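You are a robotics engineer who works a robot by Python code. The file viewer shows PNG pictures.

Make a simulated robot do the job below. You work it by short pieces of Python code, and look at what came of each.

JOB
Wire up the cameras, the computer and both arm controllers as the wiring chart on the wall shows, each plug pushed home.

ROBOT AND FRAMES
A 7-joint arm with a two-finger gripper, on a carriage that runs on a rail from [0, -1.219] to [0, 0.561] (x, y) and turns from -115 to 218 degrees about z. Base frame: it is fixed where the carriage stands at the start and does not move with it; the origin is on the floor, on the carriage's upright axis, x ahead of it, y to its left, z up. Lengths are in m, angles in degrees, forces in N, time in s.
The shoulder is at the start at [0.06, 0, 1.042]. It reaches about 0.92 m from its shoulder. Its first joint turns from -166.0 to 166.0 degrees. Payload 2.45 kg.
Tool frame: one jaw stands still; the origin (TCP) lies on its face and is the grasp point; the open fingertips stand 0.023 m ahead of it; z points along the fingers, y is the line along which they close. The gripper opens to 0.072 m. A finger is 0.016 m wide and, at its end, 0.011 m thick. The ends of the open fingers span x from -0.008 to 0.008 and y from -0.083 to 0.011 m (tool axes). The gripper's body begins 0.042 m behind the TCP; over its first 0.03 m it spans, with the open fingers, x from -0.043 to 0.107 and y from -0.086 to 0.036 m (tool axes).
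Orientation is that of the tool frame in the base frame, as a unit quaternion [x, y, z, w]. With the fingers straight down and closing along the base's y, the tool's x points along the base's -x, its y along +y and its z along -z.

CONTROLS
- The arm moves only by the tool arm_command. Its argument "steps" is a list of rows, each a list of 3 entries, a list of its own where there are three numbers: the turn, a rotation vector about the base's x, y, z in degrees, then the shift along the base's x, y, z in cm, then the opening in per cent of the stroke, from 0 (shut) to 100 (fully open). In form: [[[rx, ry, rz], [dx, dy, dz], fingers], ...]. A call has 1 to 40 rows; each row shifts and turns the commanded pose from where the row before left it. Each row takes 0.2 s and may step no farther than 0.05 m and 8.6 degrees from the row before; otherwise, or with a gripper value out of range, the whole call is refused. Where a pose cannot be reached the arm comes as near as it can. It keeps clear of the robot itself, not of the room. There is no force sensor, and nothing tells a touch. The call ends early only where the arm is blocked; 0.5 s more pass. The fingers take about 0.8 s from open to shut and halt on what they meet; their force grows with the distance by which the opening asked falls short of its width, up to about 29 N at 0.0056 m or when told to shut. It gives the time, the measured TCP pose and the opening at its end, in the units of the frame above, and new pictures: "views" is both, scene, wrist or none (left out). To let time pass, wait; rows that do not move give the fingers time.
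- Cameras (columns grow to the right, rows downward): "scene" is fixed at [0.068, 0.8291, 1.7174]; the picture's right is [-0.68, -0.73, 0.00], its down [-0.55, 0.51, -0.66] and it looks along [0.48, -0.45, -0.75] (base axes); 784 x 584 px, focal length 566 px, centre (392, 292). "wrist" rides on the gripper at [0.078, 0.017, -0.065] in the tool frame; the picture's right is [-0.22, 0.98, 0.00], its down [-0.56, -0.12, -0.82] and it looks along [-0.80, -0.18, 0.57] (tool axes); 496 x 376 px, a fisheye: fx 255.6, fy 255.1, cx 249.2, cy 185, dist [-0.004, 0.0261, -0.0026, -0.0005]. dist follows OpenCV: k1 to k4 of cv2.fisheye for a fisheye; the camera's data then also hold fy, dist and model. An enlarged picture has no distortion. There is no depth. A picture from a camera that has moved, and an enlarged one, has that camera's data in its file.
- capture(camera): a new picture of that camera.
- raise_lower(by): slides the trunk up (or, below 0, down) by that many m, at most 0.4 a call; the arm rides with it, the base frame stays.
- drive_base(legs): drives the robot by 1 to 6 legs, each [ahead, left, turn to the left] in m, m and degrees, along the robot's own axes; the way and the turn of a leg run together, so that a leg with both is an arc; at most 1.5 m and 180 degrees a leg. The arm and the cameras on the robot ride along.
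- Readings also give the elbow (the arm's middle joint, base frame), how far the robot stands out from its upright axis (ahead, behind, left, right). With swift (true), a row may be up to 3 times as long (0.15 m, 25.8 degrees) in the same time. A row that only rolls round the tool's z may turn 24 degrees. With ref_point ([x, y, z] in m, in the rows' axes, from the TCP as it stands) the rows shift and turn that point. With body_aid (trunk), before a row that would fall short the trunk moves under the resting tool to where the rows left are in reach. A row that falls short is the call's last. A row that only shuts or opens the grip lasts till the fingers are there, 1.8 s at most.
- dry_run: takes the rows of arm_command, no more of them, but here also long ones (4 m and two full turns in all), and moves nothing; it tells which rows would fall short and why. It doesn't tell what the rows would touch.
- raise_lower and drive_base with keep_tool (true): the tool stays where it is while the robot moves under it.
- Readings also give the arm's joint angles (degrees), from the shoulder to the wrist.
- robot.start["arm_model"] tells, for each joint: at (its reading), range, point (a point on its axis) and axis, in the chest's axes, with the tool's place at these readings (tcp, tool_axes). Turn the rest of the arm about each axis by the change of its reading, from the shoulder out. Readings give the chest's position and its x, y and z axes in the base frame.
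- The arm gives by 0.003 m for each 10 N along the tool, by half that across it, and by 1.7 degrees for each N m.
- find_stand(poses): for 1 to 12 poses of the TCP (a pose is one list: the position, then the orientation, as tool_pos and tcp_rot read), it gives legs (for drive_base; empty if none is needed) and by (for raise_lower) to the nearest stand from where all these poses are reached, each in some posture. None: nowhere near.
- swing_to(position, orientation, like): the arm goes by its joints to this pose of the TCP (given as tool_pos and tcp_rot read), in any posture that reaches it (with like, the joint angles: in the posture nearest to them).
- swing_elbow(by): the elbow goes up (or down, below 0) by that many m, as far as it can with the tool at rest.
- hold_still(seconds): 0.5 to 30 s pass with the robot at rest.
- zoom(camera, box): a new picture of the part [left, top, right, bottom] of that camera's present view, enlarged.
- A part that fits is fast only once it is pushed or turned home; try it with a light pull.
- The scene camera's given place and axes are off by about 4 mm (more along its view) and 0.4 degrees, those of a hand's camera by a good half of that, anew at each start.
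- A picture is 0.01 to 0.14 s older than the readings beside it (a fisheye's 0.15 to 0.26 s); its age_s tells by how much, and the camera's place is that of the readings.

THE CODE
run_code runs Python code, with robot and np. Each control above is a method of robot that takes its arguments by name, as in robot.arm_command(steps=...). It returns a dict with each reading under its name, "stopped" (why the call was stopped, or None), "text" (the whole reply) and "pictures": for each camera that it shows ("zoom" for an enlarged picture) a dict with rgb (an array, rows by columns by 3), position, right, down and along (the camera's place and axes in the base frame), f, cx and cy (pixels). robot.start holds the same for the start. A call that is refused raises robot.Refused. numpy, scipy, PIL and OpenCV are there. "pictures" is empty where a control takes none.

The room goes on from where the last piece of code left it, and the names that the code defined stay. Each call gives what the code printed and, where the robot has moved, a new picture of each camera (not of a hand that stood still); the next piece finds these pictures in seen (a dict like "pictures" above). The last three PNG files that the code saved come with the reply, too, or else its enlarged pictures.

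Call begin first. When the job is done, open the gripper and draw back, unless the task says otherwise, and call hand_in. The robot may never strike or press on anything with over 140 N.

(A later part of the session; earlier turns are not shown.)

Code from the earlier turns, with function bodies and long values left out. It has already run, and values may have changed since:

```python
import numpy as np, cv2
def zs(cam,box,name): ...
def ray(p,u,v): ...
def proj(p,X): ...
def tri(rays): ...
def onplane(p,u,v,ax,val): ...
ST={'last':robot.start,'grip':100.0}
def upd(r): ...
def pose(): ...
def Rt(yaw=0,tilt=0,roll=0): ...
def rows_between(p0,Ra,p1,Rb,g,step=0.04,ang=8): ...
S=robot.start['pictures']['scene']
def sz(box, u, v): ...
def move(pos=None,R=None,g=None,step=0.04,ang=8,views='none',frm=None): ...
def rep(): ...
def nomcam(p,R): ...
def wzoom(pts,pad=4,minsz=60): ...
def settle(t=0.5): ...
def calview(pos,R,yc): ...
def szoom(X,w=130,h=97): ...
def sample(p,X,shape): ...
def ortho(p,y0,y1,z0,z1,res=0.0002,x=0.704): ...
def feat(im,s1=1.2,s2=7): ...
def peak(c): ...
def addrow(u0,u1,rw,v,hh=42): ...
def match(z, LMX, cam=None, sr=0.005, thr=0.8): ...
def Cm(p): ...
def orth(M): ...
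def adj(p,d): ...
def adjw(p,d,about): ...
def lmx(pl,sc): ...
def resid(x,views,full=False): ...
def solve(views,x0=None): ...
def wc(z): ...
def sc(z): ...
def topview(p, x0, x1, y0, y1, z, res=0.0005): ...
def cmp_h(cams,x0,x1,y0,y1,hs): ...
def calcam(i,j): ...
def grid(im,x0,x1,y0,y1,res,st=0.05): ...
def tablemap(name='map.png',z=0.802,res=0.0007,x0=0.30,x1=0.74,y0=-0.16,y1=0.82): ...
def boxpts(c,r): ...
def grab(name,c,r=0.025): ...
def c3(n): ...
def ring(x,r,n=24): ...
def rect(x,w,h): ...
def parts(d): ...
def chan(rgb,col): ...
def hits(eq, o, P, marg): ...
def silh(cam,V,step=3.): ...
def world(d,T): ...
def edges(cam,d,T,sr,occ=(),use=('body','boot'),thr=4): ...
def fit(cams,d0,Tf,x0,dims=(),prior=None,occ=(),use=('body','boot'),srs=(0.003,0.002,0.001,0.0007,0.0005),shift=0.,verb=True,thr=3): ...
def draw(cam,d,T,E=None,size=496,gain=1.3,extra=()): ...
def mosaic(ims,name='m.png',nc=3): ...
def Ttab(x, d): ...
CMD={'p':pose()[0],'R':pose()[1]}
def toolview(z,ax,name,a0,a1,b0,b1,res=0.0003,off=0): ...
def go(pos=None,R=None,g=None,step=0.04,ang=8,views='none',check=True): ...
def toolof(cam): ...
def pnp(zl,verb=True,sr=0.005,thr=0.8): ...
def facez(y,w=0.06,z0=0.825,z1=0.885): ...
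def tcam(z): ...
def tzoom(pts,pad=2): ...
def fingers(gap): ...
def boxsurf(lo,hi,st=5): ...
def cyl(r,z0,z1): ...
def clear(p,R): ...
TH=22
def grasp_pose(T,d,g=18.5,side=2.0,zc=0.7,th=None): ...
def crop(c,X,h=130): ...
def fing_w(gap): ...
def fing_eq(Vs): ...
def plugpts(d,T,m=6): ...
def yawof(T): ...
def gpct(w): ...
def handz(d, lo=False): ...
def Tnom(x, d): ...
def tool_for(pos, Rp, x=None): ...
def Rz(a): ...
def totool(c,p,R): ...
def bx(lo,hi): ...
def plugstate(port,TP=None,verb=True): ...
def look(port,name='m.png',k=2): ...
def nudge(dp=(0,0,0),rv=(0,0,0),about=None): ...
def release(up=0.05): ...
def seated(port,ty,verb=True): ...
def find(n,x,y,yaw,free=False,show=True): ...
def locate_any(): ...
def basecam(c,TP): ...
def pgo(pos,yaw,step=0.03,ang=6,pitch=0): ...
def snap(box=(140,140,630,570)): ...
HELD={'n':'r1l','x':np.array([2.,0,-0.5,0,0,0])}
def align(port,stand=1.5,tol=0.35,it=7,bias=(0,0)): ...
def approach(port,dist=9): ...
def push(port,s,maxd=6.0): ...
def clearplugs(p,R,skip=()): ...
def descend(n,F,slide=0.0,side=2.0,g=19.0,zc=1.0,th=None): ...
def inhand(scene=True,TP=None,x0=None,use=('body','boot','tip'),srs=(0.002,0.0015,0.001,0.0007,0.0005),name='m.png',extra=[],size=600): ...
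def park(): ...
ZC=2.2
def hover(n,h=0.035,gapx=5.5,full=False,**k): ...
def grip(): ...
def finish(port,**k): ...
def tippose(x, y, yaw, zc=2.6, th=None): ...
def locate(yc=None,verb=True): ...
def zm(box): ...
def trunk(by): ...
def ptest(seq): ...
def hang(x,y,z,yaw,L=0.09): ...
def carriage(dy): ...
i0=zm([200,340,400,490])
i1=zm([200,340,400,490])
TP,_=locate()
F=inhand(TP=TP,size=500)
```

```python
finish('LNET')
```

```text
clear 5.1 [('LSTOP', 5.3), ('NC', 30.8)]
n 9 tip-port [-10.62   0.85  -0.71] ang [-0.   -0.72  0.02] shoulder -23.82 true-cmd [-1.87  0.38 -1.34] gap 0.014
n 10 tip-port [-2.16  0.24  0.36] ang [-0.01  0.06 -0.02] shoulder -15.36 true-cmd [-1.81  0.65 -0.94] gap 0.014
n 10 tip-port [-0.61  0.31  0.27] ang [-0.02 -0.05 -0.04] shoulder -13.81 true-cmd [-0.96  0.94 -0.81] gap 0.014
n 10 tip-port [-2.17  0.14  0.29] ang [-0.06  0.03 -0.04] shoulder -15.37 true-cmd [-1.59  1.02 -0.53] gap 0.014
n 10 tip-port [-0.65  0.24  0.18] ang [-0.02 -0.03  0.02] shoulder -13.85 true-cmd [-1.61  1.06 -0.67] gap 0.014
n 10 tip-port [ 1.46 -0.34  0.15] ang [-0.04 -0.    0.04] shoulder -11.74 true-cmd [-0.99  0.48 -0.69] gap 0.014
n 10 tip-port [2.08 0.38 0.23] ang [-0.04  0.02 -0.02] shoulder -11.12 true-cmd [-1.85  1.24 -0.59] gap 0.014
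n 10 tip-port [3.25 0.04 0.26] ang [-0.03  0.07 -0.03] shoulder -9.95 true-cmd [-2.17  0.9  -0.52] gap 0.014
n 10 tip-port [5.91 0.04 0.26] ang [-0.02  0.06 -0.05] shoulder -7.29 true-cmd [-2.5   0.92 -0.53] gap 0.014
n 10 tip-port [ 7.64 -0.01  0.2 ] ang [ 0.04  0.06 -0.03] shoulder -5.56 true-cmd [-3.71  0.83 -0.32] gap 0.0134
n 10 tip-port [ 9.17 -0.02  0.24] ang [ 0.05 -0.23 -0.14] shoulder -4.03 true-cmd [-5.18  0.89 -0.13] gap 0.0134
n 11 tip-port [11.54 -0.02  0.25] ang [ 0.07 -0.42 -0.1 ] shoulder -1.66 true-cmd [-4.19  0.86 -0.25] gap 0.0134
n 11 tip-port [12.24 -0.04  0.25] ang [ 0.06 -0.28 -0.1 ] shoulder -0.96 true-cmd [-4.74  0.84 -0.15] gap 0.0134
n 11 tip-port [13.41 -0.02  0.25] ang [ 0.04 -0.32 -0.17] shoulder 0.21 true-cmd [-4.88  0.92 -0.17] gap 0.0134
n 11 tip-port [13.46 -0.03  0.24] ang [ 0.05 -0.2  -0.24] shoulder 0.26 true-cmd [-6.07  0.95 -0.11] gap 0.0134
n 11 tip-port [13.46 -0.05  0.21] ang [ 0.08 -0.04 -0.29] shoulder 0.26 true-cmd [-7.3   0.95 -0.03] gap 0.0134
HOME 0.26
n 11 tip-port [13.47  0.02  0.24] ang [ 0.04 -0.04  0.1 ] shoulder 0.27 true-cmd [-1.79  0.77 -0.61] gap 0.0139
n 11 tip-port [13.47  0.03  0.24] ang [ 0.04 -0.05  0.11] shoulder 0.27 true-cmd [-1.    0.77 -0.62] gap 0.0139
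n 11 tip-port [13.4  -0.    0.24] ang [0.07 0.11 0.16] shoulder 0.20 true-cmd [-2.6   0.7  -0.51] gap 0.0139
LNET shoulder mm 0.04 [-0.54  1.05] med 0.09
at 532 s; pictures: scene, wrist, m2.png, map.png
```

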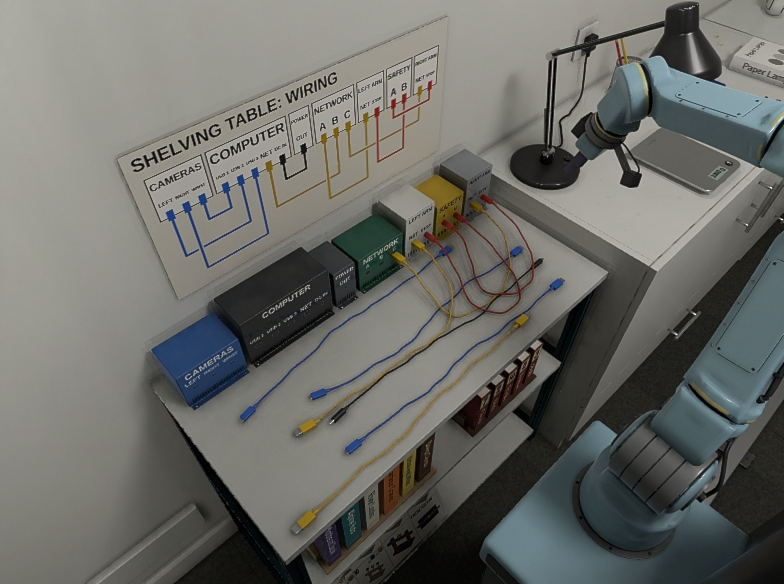

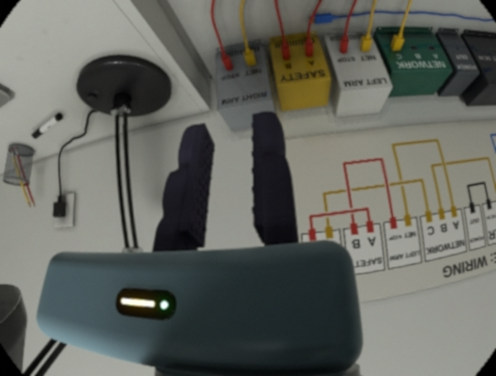

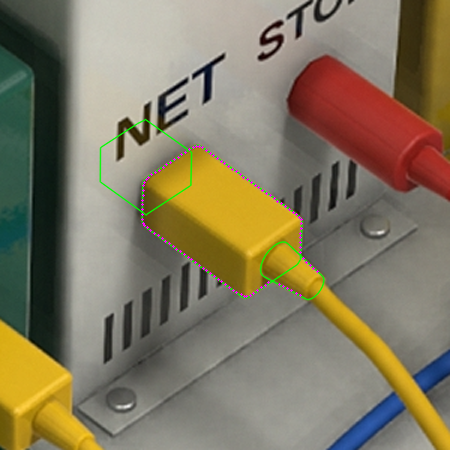

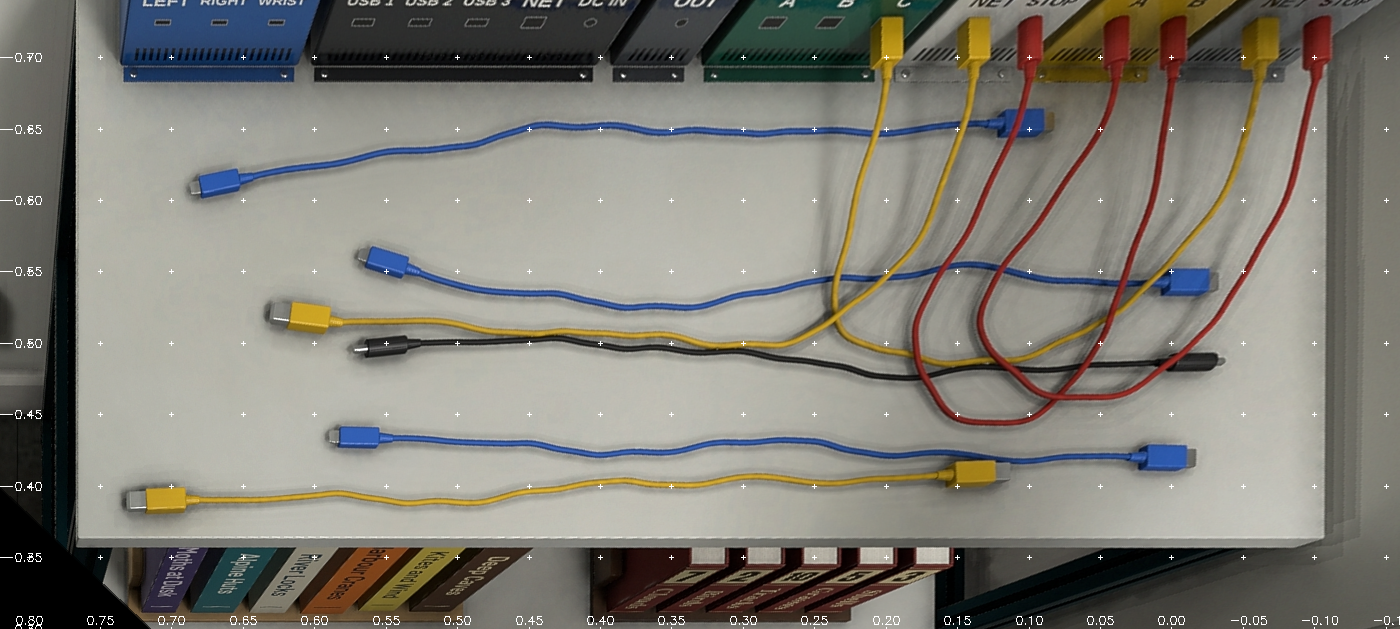

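```python
im=find('y2r',0.520,0.617,85)
go([0.50,0.35,1.0],Rt(40,TH)); go([0.51,0.58,0.92],Rt(85,TH))
F=hover('y2r'); im=descend('y2r',F,zc=ZC); mosaic([im],'m2.png')
grip()
if abs(ST['last']['finger_gap']-0.0139)>0.0007: raise RuntimeError('odd gap')
go(CMD['p']+[0,0,0.03],step=0.015)
pgo([0.53,0.57,0.92],80); pgo([0.54,0.46,1.0],50); pgo([0.55,0.34,1.04],15); pgo([0.56,0.27,1.02],0); pgo([0.61,0.295,0.94],0,step=0.02)
approach('NA'); TP,_=locate(); Fw=inhand(scene=False); F=inhand(TP=TP,size=500,name='m3.png'); HELD['x']=F['x'].copy()
```

```text
fit n 130 med mm 0.054 x [518.74 618.5   82.28] sd [0.07 0.08 0.22]
clear 103.3 [('NC', 297.8), ('LNET', 345.9)]
pos [0.5042 0.5948 0.8591] err mm [-1.915   0.4329 -0.184 ] deg [0.0712 0.1298 0.2281] gap 0.021 q [13.0, 52.2, 62.8, 107.4, -62.1, 42.4, -21.8]
pnp n 19 med 0.060 corr [-0.62 -0.25 -0.64] [-0.21 -0.06 -0.02]
true-cmd [-1.12  0.28 -0.35]
fit n 265 med mm 0.069 x [518.96 618.48  82.18  -0.28   0.13  -0.16] sd [0.06 0.08 0.21 0.09 0.42 0.5 ]
scene est [518.7 618.5 803.6] 82.3
pos [0.5058 0.5945 0.8244] err mm [-1.1086  0.9269 -0.384 ] deg [-0.1995 -0.1064  0.359 ] gap 0.021 q [10.9, 54.4, 58.7, 108.2, -64.4, 37.8, -18.6]
pnp n 3 med 0.010 corr [-0.06  0.26  0.07] [-0.03 -0.01  0.02]
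true-cmd [-0.39  0.3  -0.08]
gap 0.014 W 14.7
pnp n 9 med 0.044 corr [-0.    0.5  -0.35] [-0.04  0.01  0.02]
fit n 96 med mm 0.050 x [-0.34  0.49 -0.72  0.15 -0.56 -0.13] sd [0.7  0.17 0.25 0.25 0.51 0.45]
fit n 123 med mm 0.048 x [-0.23  0.52 -0.73  0.23 -0.74 -0.09] sd [0.2  0.09 0.11 0.2  0.29 0.45]
at 552 s; pictures: scene, wrist, m2.png, m.png, m3.png
```

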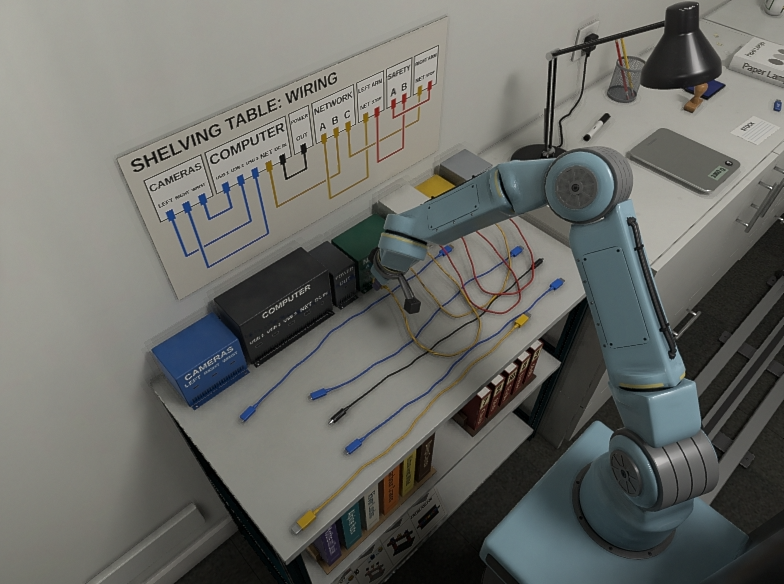

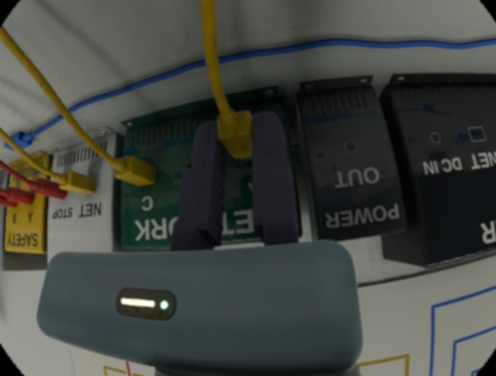

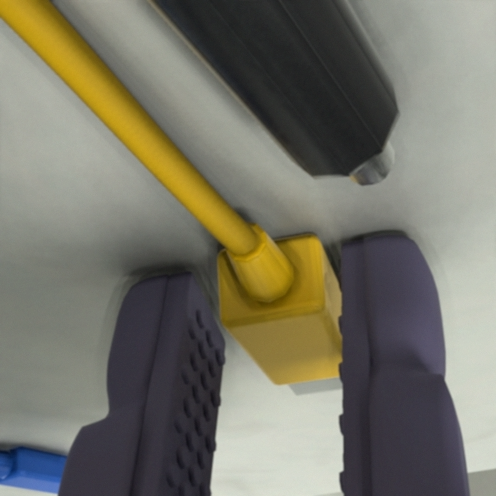

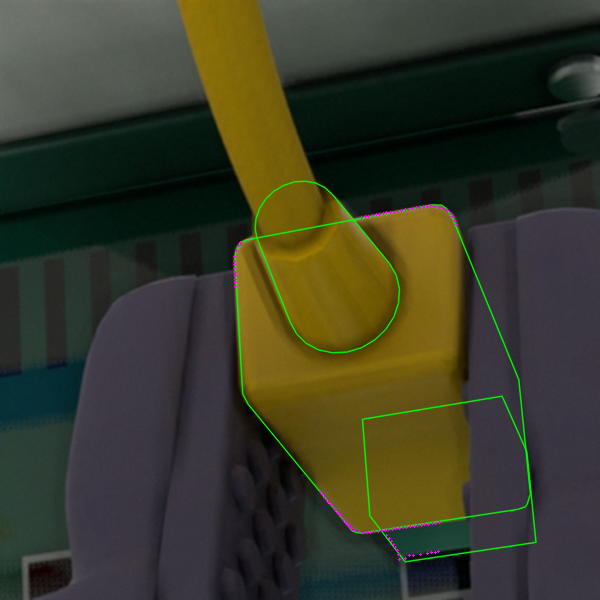

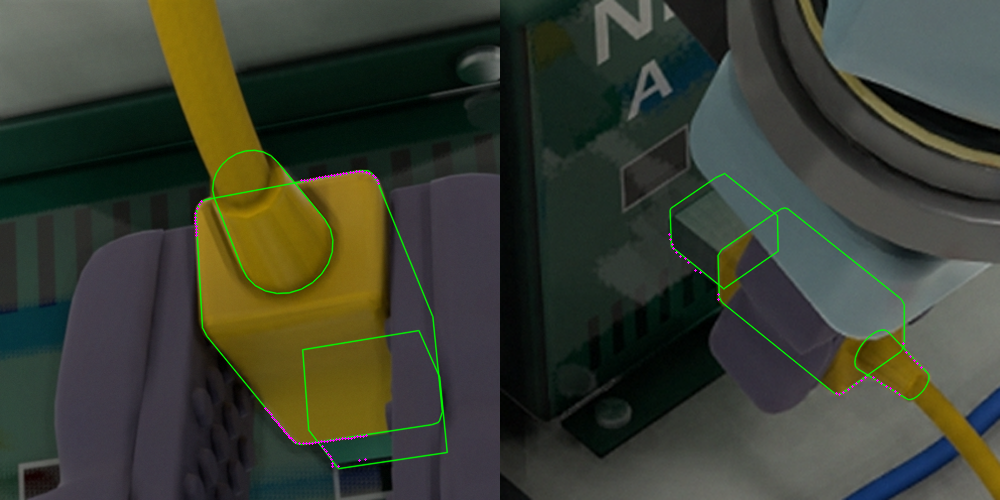

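```python
finish('NA')
```

```text
clear 24.4 [('NC', 42.6), ('LNET', 72.7)]
n 9 tip-port [-10.96   1.62   1.17] ang [-0.02 -0.74  0.48] shoulder -24.16 true-cmd [-1.26  0.86  0.23] gap 0.014
n 9 tip-port [-2.38 -0.51 -0.26] ang [-0.07 -0.03  0.  ] shoulder -15.58 true-cmd [-1.46  0.36 -0.06] gap 0.014
n 9 tip-port [-1.71  0.23 -0.34] ang [-0.05 -0.11  0.02] shoulder -14.91 true-cmd [-1.7   0.68 -0.4 ] gap 0.014
n 9 tip-port [-1.67  0.27  0.69] ang [-0.08 -0.13 -0.05] shoulder -14.87 true-cmd [-1.87  0.95  0.34] gap 0.014
n 9 tip-port [-1.71  0.3  -0.41] ang [-0.07 -0.02 -0.02] shoulder -14.91 true-cmd [-2.04  1.18 -0.13] gap 0.014
n 9 tip-port [-1.   -0.37 -0.47] ang [-0.06 -0.08  0.02] shoulder -14.20 true-cmd [-1.57  0.72 -0.55] gap 0.014
n 9 tip-port [-1.16 -0.26  0.55] ang [-0.07 -0.06  0.  ] shoulder -14.36 true-cmd [-1.21  0.55  0.11] gap 0.014
n 9 tip-port [0.04 0.04 0.12] ang [-0.06 -0.09  0.03] shoulder -13.16 true-cmd [-1.19  0.62  0.1 ] gap 0.014
n 9 tip-port [ 1.51  0.16 -0.05] ang [-0.08  0.02 -0.05] shoulder -11.69 true-cmd [-1.17  0.81 -0.  ] gap 0.014
n 9 tip-port [2.75 0.06 0.16] ang [-0.09 -0.02 -0.13] shoulder -10.45 true-cmd [-1.44  0.76  0.17] gap 0.014
n 9 tip-port [3.69 0.04 0.21] ang [-0.09 -0.04 -0.06] shoulder -9.51 true-cmd [-2.01  0.69  0.22] gap 0.014
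n 10 tip-port [6.45 0.07 0.17] ang [-0.06  0.09 -0.01] shoulder -6.75 true-cmd [-2.21  0.68  0.27] gap 0.014
n 10 tip-port [ 8.03 -0.07  0.19] ang [-0.08  0.05 -0.06] shoulder -5.17 true-cmd [-3.56  0.58  0.54] gap 0.014
n 10 tip-port [ 9.45 -0.06  0.2 ] ang [-0.09 -0.19 -0.27] shoulder -3.75 true-cmd [-5.11  0.73  0.78] gap 0.014
n 10 tip-port [11.87 -0.12  0.21] ang [-0.05 -0.36 -0.15] shoulder -1.33 true-cmd [-4.07  0.58  0.68] gap 0.014
n 11 tip-port [13.34 -0.15  0.19] ang [-0.05 -0.29 -0.17] shoulder 0.14 true-cmd [-3.87  0.55  0.71] gap 0.014
n 11 tip-port [13.42 -0.16  0.17] ang [-0.06 -0.12 -0.25] shoulder 0.22 true-cmd [-5.02  0.61  0.81] gap 0.014
n 11 tip-port [13.42 -0.15  0.17] ang [-0.05 -0.11 -0.25] shoulder 0.22 true-cmd [-6.31  0.61  0.81] gap 0.014
HOME 0.22
n 11 tip-port [13.41 -0.15  0.17] ang [-0.08 -0.08 -0.19] shoulder 0.21 true-cmd [-1.39  0.58  0.16] gap 0.014
n 11 tip-port [13.39 -0.16  0.2 ] ang [-0.03 -0.29 -0.16] shoulder 0.19 true-cmd [-0.69  0.54  0.05] gap 0.014
n 11 tip-port [13.42 -0.15  0.18] ang [-0.11 -0.09 -0.39] shoulder 0.22 true-cmd [-2.16  0.73  0.15] gap 0.014
NA shoulder mm 0.08 [-0.24  0.7 ] med 0.04
at 579 s; pictures: scene, wrist, m2.png, map.png
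```

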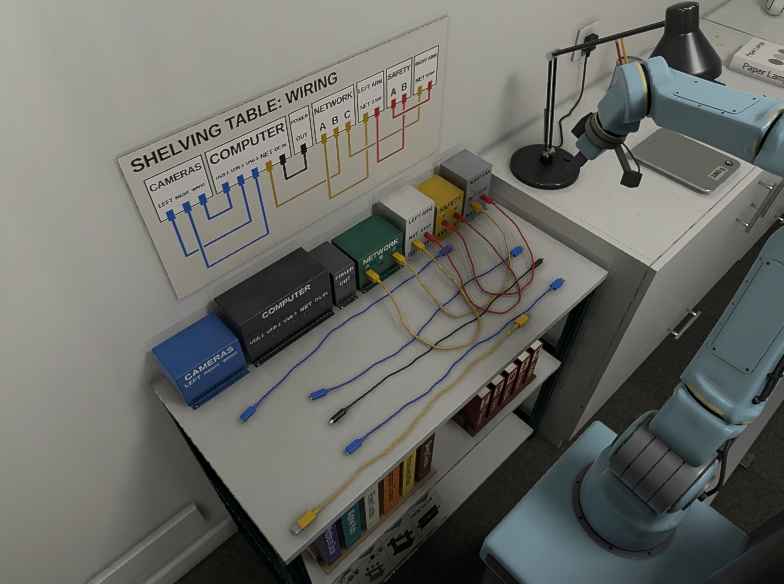

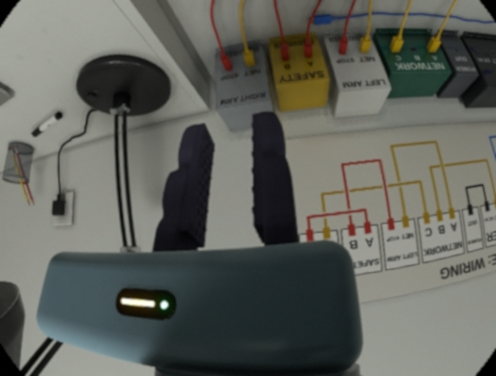

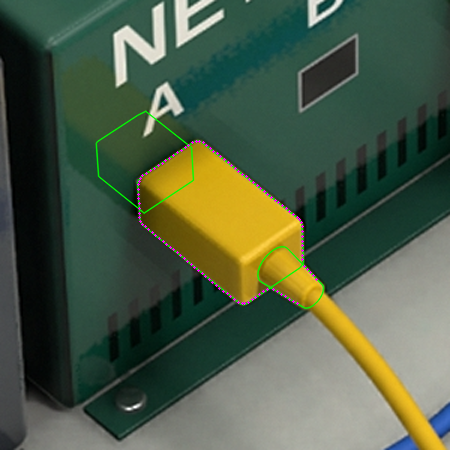

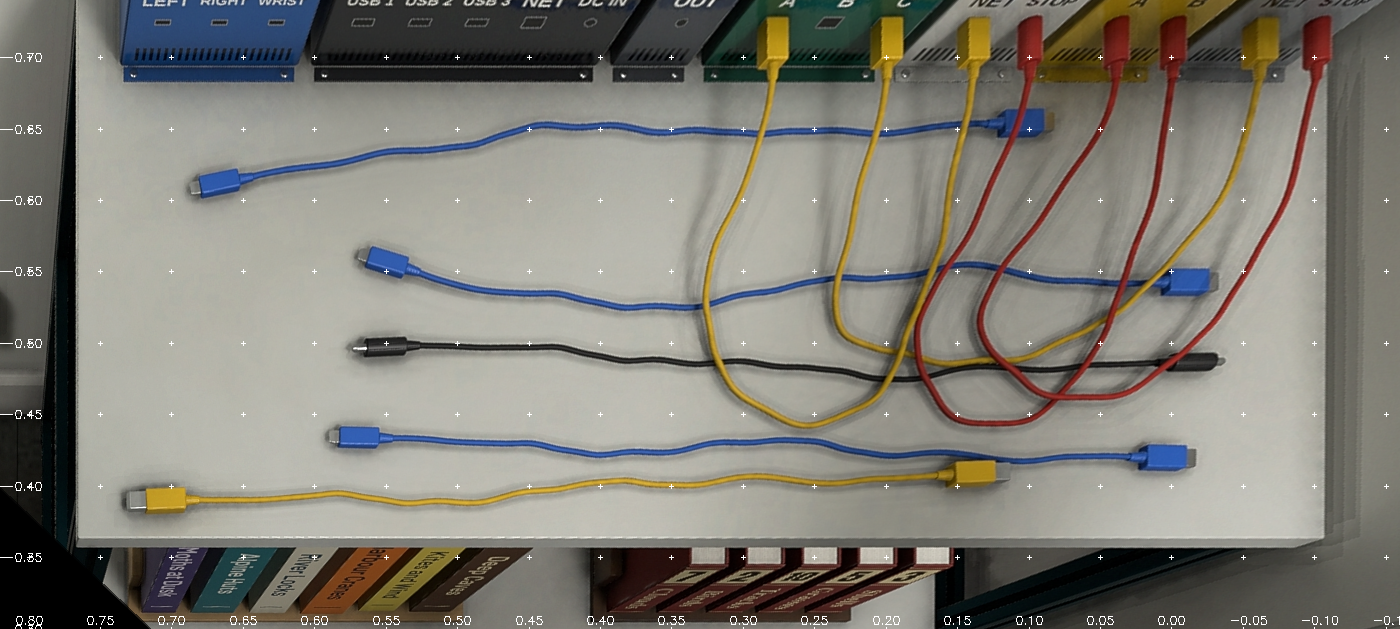

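```python
im=find('kl',0.496,0.565,93)
go([0.50,0.35,1.0],Rt(40,TH)); go([0.49,0.53,0.92],Rt(90,TH))
F=hover('kl'); im=descend('kl',F,zc=ZC); mosaic([im],'m2.png')
grip()
if abs(ST['last']['finger_gap']-0.0108)>0.0012: raise RuntimeError('odd gap')
go(CMD['p']+[0,0.01,0.03],step=0.015)
pgo([0.49,0.66,0.86],90,step=0.012); pgo([0.49,0.76,0.90],90,step=0.012); pgo([0.49,0.79,1.02],90,step=0.012); settle(); i1=zm([330,200,590,395]); pgo([0.49,0.79,1.14],90,step=0.012); settle(1); i2=zm([330,200,590,395])
mosaic([i1,i2],'m3.png')
```

```text
fit n 116 med mm 0.061 x [495.92 565.09  93.01] sd [0.07 0.12 0.2 ]
clear 117.0 [('NA', 200.7), ('NC', 248.5)]
pos [0.4877 0.5392 0.8601] err mm [-2.5768  0.7078  0.916 ] deg [-0.0628 -0.0324  0.1223] gap 0.0167 q [21.8, 51.1, 65.2, 113.2, -56.0, 42.8, -40.4]
pnp n 18 med 0.069 corr [-0.07 -0.23  0.06] [-0.22 -0.14 -0.05]
true-cmd [-2.27  0.28 -0.44]
fit n 228 med mm 0.085 x [495.81 565.1   92.72   0.16   0.42   0.  ] sd [0.07 0.11 0.28 0.13 0.6  0.01]
scene est [495.9 565.1 803.5] 93.0
pos [0.4894 0.5393 0.8258] err mm [-1.5482  1.162   0.816 ] deg [0.014  0.0801 0.2711] gap 0.0167 q [19.5, 53.4, 60.8, 113.8, -58.2, 38.2, -37.7]
pnp n 6 med 0.094 corr [-0.23 -0.49 -0.12] [-0.2  -0.04 -0.02]
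true-cmd [-1.18  0.75  0.57]
gap 0.0108 W 11.6
at 601 s; pictures: scene, wrist, m.png, m2.png, m3.png
```

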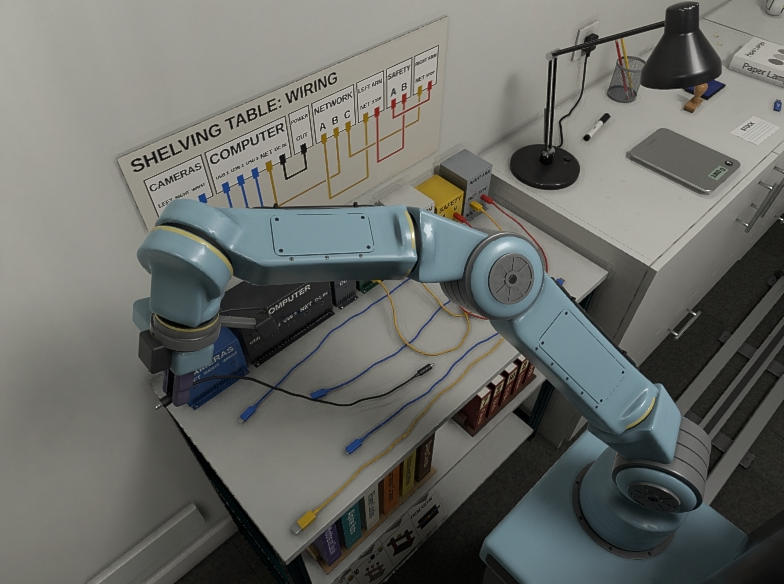

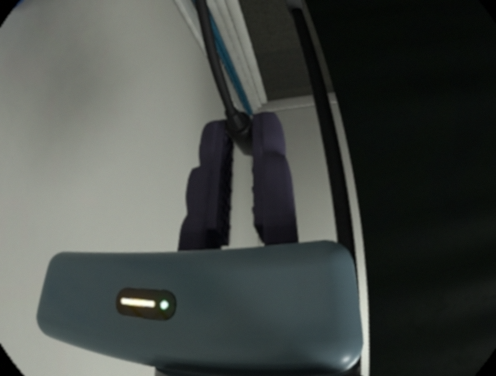

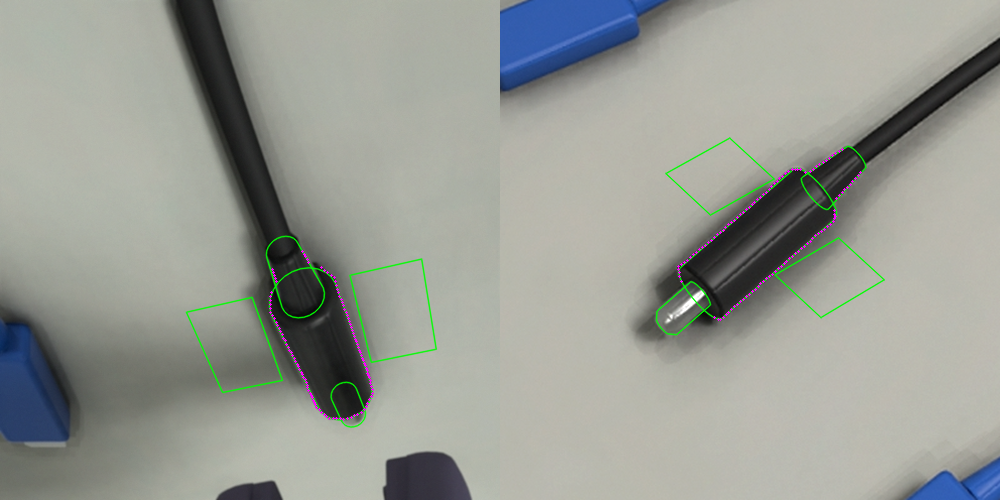

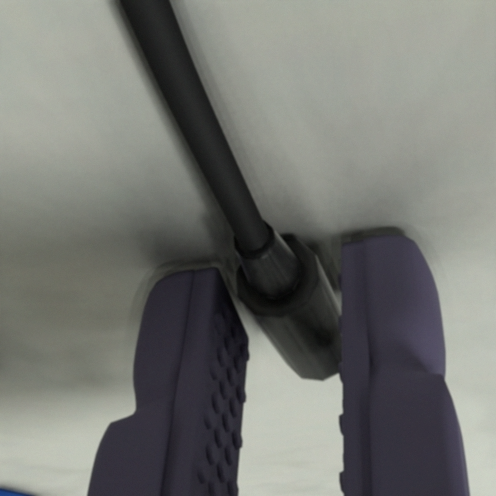

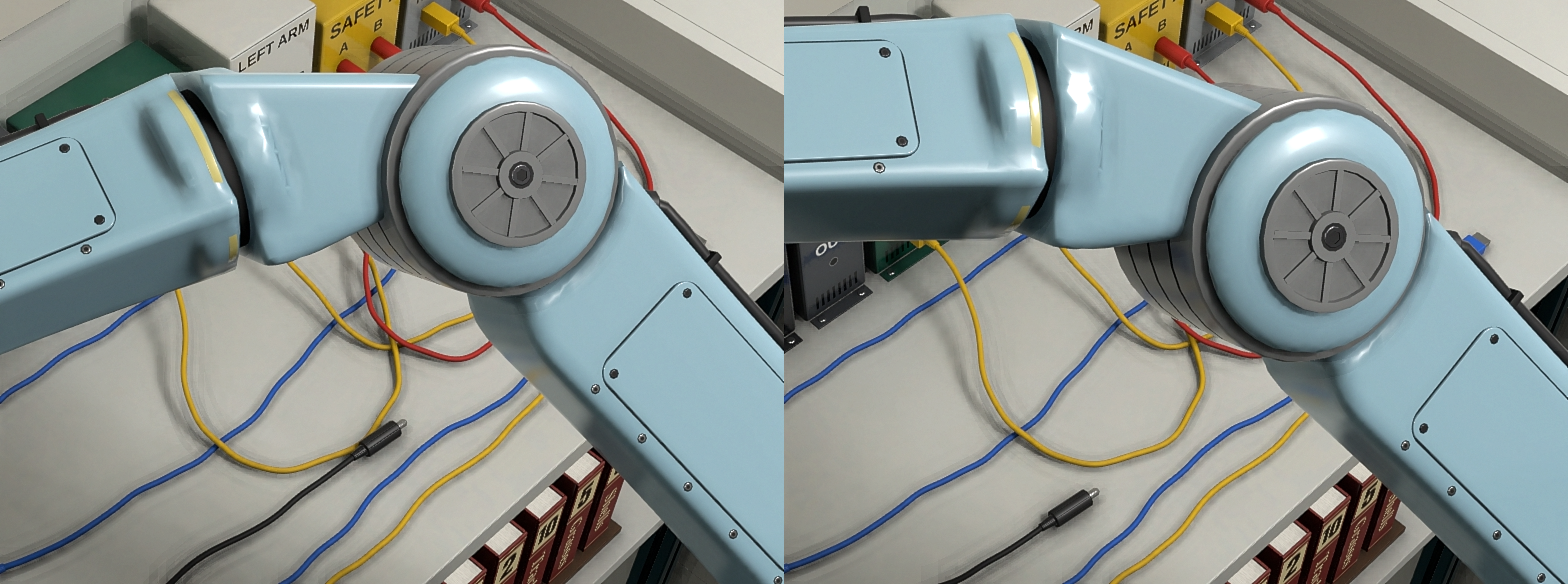

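```python
pgo([0.57,0.78,1.17],85,step=0.012); settle(); print(onplane(sc(S),427,369,2,0.803)); i1=zm([300,280,500,430])
pgo([0.60,0.70,1.12],55,step=0.012); pgo([0.62,0.60,1.02],20,step=0.012); pgo([0.62,0.50,0.94],0,step=0.012); settle()
Fw=inhand(scene=False,use=('body','boot'),name='m2.png'); i2=zm([200,250,500,475]); mosaic([i1,i2])
```

```text
Traceback (most recent call last):
  File "code76", line 2, in <module>
    pgo([0.57,0.78,1.17],85,step=0.012); settle(); print(onplane(sc(S),427,369,2,0.803)); i1=zm([300,280,500,430])
    ~~~^^^^^^^^^^^^^^^^^^^^^^^^^^^^^^^^
  File "code41", line 5, in pgo
    go(p,R,step=step,ang=ang)
    ~~^^^^^^^^^^^^^^^^^^^^^^^
  File "code23", line 13, in go
    if 'every row is in reach' not in t: raise RuntimeError(t)
                                         ^^^^^^^^^^^^^^^^^^^^^
RuntimeError: would fall short: row 6, 7 (row 6: the arm is stretched; short by 0.012 m and 1.0 degrees; the last pose is in reach with the trunk moved by 0.15 m; with body_aid the robot looks for a place from which the rows are in reach)
at 601 s; pictures: scene, wrist
```

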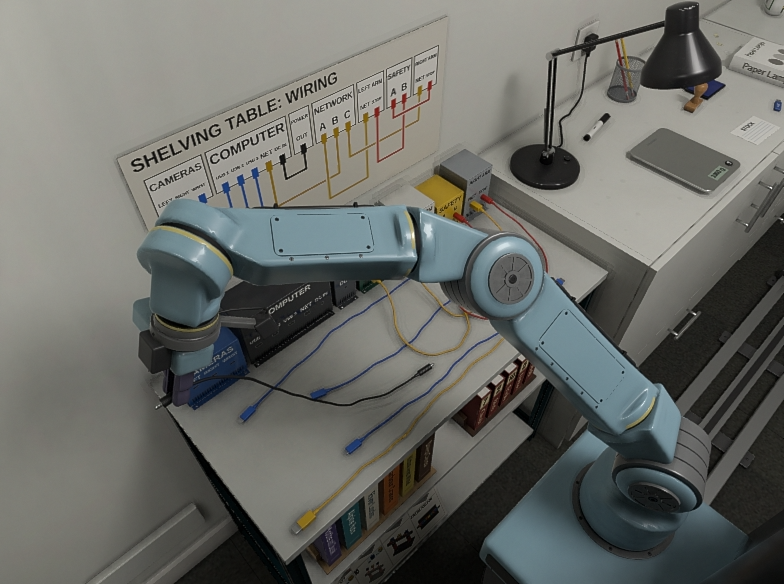

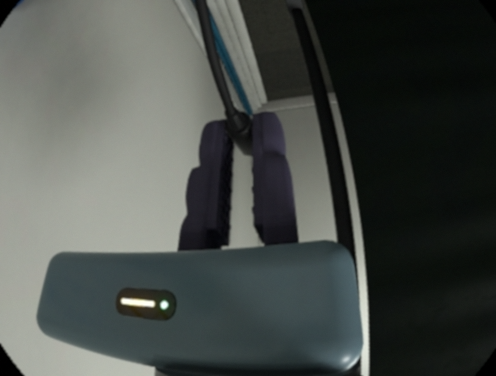

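```python
carriage(0.12)
pgo([0.57,0.78,1.17],85,step=0.012); settle(); print(onplane(sc(S),427,369,2,0.803)); i1=zm([300,280,500,430])
pgo([0.60,0.70,1.12],55,step=0.012); pgo([0.62,0.60,1.02],20,step=0.012); pgo([0.62,0.50,0.94],0,step=0.012); settle()
Fw=inhand(scene=False,use=('body','boot'),name='m2.png'); i2=zm([200,250,500,475]); mosaic([i1,i2])
```

```text
[-0.001, 0.4194, -0.0] [5.7, 33.7, 70.0, 73.0, -45.8, 89.1, -59.1] [-0.6 -0.3  0.6] [0.17 0.16 0.03]
[0.4583 0.365  0.803 ]
fit n 46 med mm 0.060 x [ 0.07  0.22 -1.46 -0.11 -0.32  0.  ] sd [1.21 0.22 0.41 0.32 0.82 0.01]
at 615 s; pictures: scene, wrist, m2.png, m.png
```

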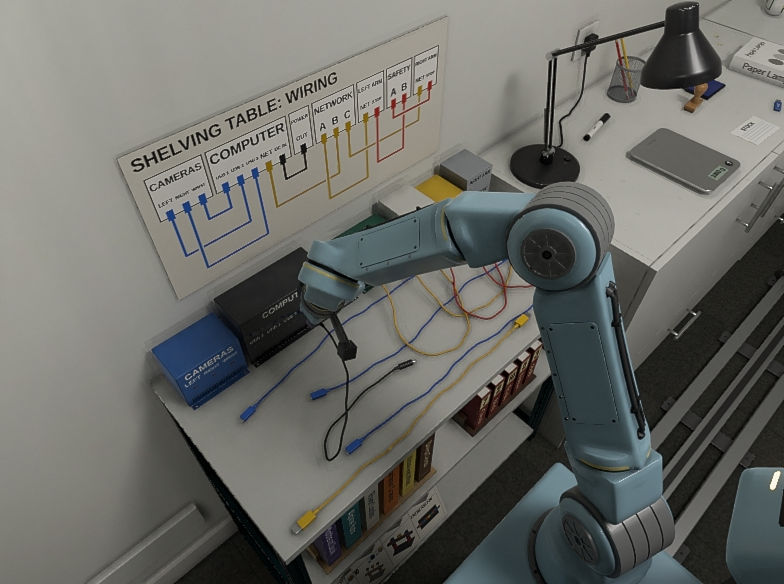

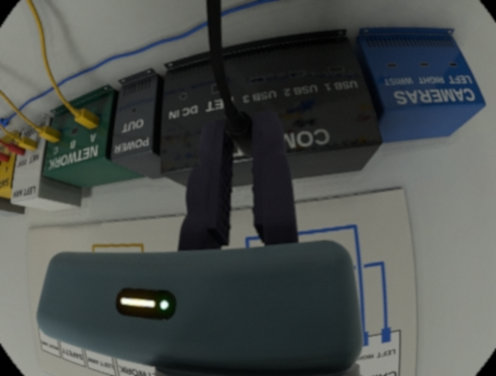

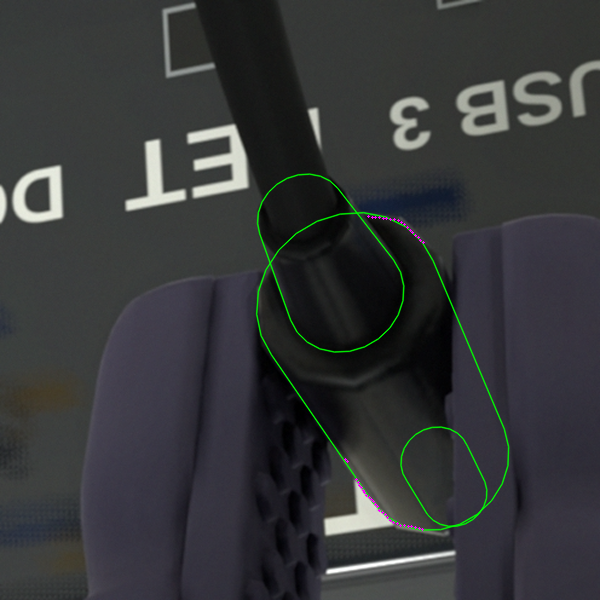

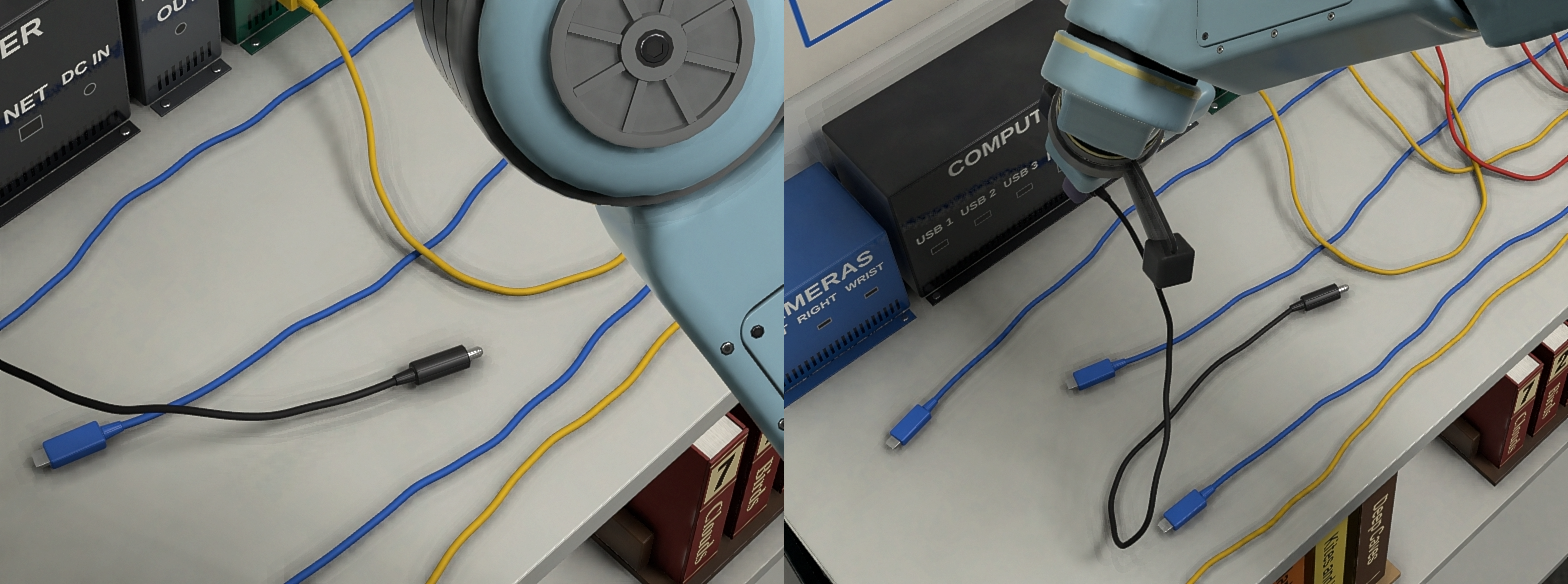

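```python
HELD['x']=Fw['x'].copy()
pgo([0.64,0.57,0.92],45,step=0.012); settle(); TP,nn=locate_any(); F=inhand(TP=TP,size=550)
```

```text
pnp n 33 med 0.084 corr [-0.1  -0.93 -0.4 ] [-0.07 -0.21  0.17]
fit n 98 med mm 0.142 x [ 0.28  0.38 -1.68  0.03  0.21  0.  ] sd [0.11 0.15 0.19 0.31 0.42 0.01]
at 618 s; pictures: scene, wrist, m.png
```

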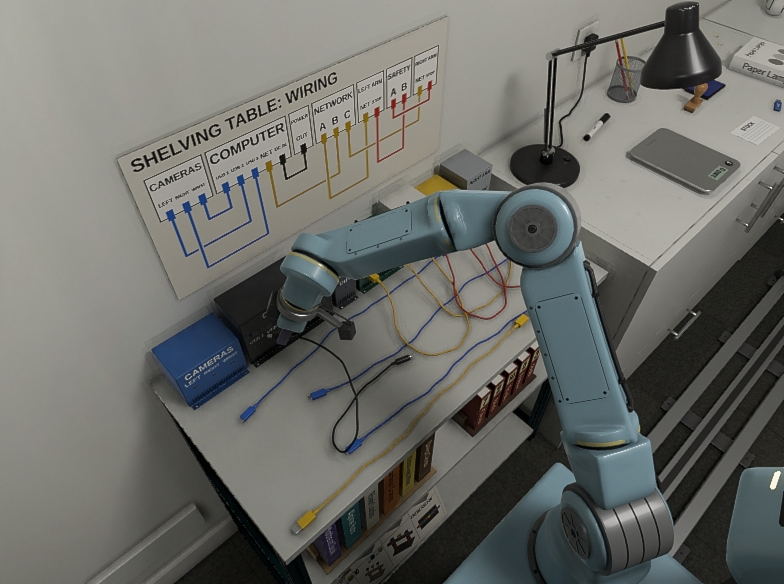

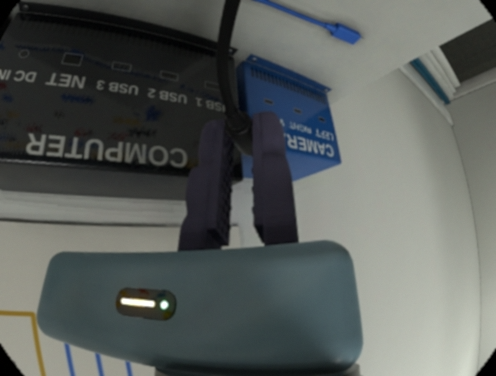

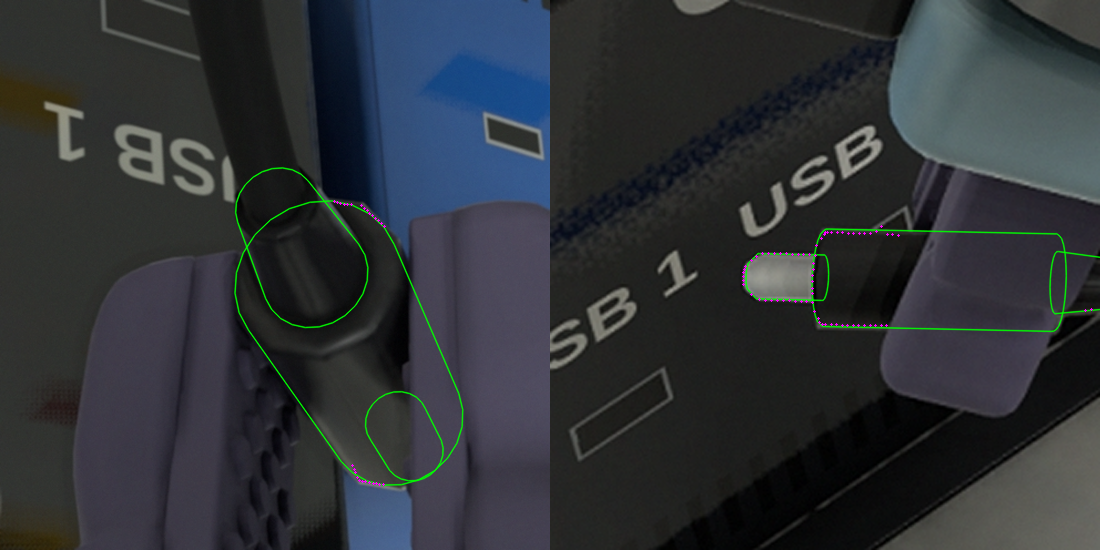

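```python
HELD['x']=F['x'].copy()
pgo([0.65,0.50,0.90],10,step=0.012); approach('DC'); finish('DC')
```

```text
clear 5.9 [('NA', 65.3), ('NC', 123.3)]
n 11 tip-port [-9.66 -0.19  0.46] ang [0.03 0.04 0.1 ] shoulder -18.46 true-cmd [-0.66 -0.26  0.48] gap 0.0108
n 11 tip-port [-2.3   0.05 -0.08] ang [ 0.01 -0.12 -0.01] shoulder -11.10 true-cmd [-0.81 -0.13  0.3 ] gap 0.0108
n 11 tip-port [-0.91  0.11 -0.1 ] ang [ 0.03 -0.1   0.03] shoulder -9.71 true-cmd [-0.91 -0.11  0.3 ] gap 0.0108
n 11 tip-port [ 0.2   0.05 -0.07] ang [-0.01 -0.02 -0.04] shoulder -8.60 true-cmd [-1.27 -0.11  0.37] gap 0.0108
n 11 tip-port [ 0.96  0.05 -0.08] ang [ 0.03  0.1  -0.06] shoulder -7.84 true-cmd [-1.96 -0.12  0.44] gap 0.0108
n 11 tip-port [ 2.56  0.04 -0.05] ang [ 0.05  0.13 -0.11] shoulder -6.24 true-cmd [-1.84 -0.1   0.49] gap 0.0108
n 11 tip-port [ 3.39  0.03 -0.04] ang [ 0.05  0.24 -0.15] shoulder -5.41 true-cmd [-2.47 -0.09  0.56] gap 0.0108
n 11 tip-port [ 4.42  0.04 -0.06] ang [ 0.06 -0.03 -0.37] shoulder -4.38 true-cmd [-4.39  0.05  0.87] gap 0.0108
n 11 tip-port [ 6.11  0.01 -0.03] ang [ 0.07 -0.47  0.01] shoulder -2.69 true-cmd [-4.11 -0.22  1.02] gap 0.0108
n 11 tip-port [ 7.61  0.02 -0.03] ang [ 0.07 -0.43 -0.02] shoulder -1.19 true-cmd [-3.89 -0.19  1.05] gap 0.0108
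n 12 tip-port [ 8.91  0.01 -0.01] ang [ 0.09 -0.5  -0.02] shoulder 0.11 true-cmd [-3.91 -0.2   1.02] gap 0.0108
n 11 tip-port [ 8.93 -0.   -0.02] ang [ 0.07 -0.29 -0.09] shoulder 0.13 true-cmd [-5.11 -0.16  1.14] gap 0.0108
n 11 tip-port [ 8.99  0.01 -0.06] ang [ 0.08 -0.05 -0.19] shoulder 0.19 true-cmd [-6.26 -0.09  1.25] gap 0.0108
HOME 0.19
n 12 tip-port [8.95 0.02 0.  ] ang [ 0.13 -0.1  -0.18] shoulder 0.15 true-cmd [-1.09 -0.11  0.41] gap 0.0108
n 11 tip-port [ 8.97  0.01 -0.01] ang [ 0.11 -0.12 -0.16] shoulder 0.17 true-cmd [-0.27 -0.12  0.38] gap 0.0108
n 12 tip-port [ 8.95  0.01 -0.01] ang [ 0.1   0.06 -0.15] shoulder 0.15 true-cmd [-1.83 -0.13  0.49] gap 0.0108
DC shoulder mm 0.59 [ 0.04 -0.31] med 0.12
at 643 s; pictures: scene, wrist, m2.png, map.png
```

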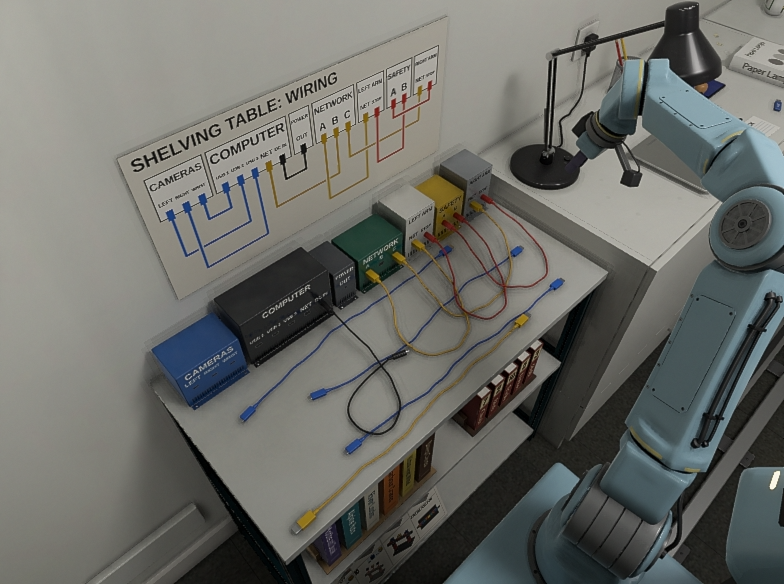

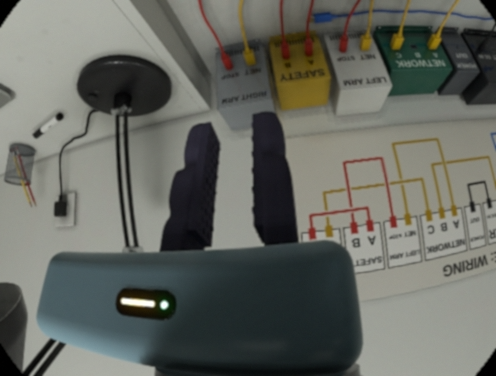

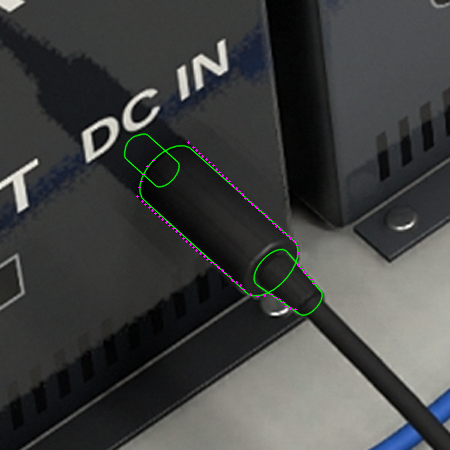

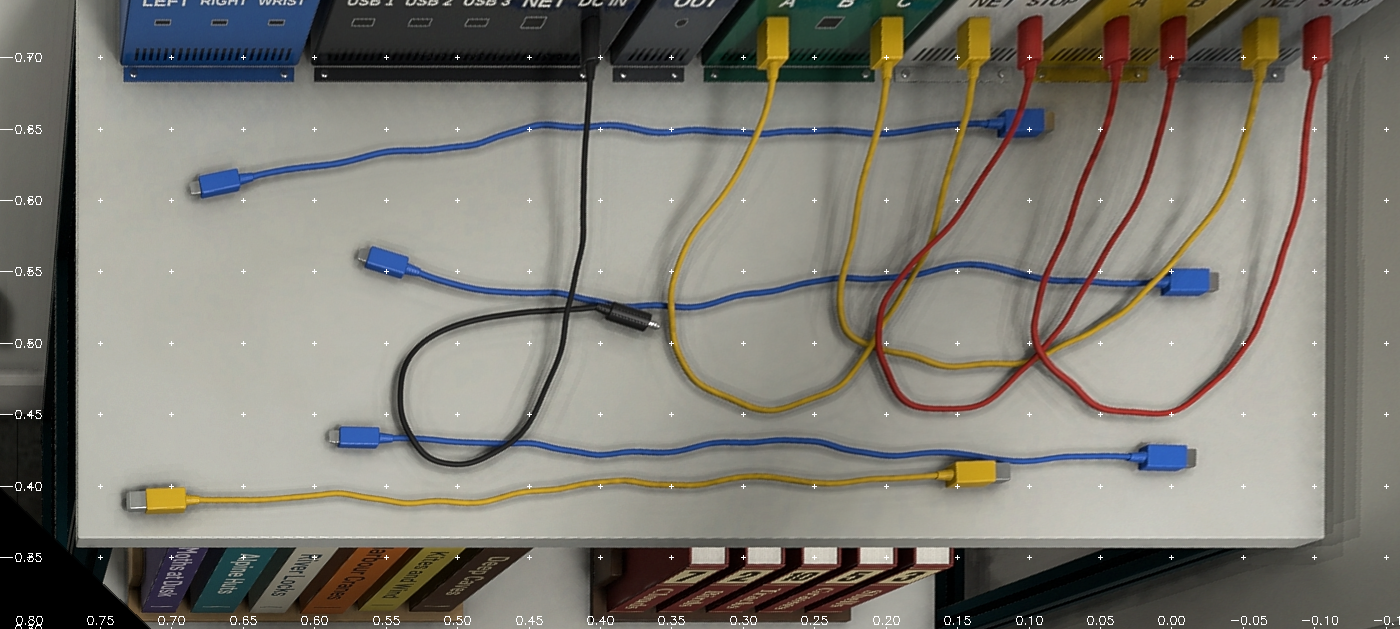

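```python
def localmap(x0,x1,y0,y1,z=0.800,res=0.00025,st=0.02):
    pts=np.array([[a,b,z] for a in(x0,x1) for b in(y0,y1)]); uv=proj(S,pts); lo=uv.min(0)-4; hi=uv.max(0)+4
    p=sc(robot.zoom(camera='scene',box=[int(max(0,lo[0])),int(max(0,lo[1])),int(min(784,hi[0])),int(min(584,hi[1]))])['pictures']['zoom'])
    im,ok=topview(p,x0,x1,y0,y1,z,res); return grid(np.clip(im*1.35,0,255).astype(np.uint8),x0,x1,y0,y1,res,st)
mosaic([localmap(0.47,0.60,0.33,0.58)])
```

```text
at 643 s; pictures: m.png
```

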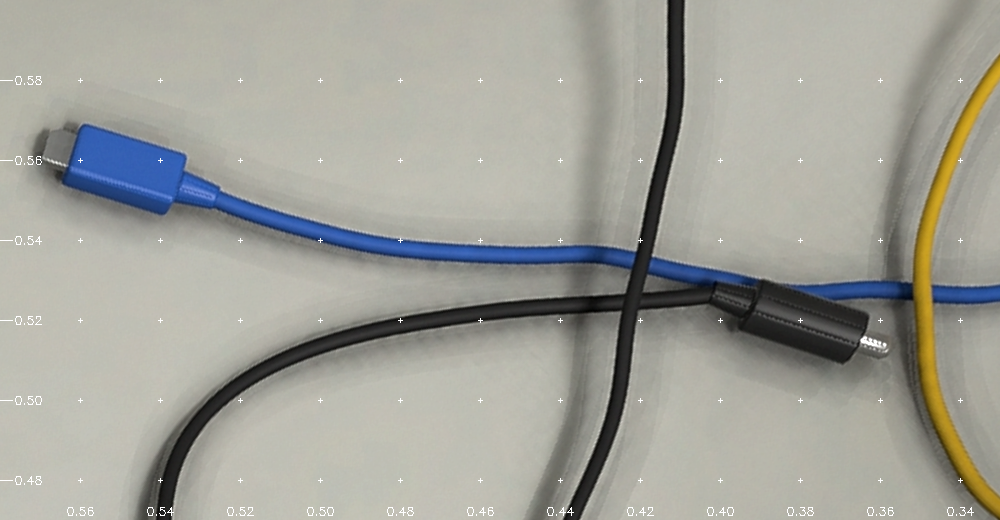

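```python
def park():
    p=CMD['p']; 
    if p[2]<0.93: go([min(p[0],0.62),p[1],0.94])
    go([0.46,0.08,1.10],Rt(0,TH))
p,R=tippose(0.529,0.505,0,th=0,zc=2.4); go([0.53,0.45,0.95],Rt(0,5),g=1); go(p+[0,0,0.02],R); go(p,step=0.006); rep()
go(p+[0.045,0,0],step=0.008); go(p+[0.048,-0.048,0],step=0.008); rep(); go(p+[0.043,-0.044,0.002]); go(p+[0.04,-0.04,0.08],step=0.02)
park(); mosaic([localmap(0.47,0.64,0.31,0.60,res=0.0003)])
```

```text
pos [0.5286 0.5045 0.8229] err mm [-1.9 -0.5 -0.2] deg [-0.1146  0.1146 -0.1146] gap 0.0001 q [17.8, 41.8, 39.3, 111.0, -52.1, 48.4, 32.6]
pos [0.5783 0.4562 0.8231] err mm [-0.2 -0.8  0. ] deg [-0.1146  0.1146 -0.1146] gap 0.0001 q [21.9, 45.8, 38.8, 102.0, -52.7, 54.1, 21.8]
at 657 s; pictures: scene, wrist, m.png
```

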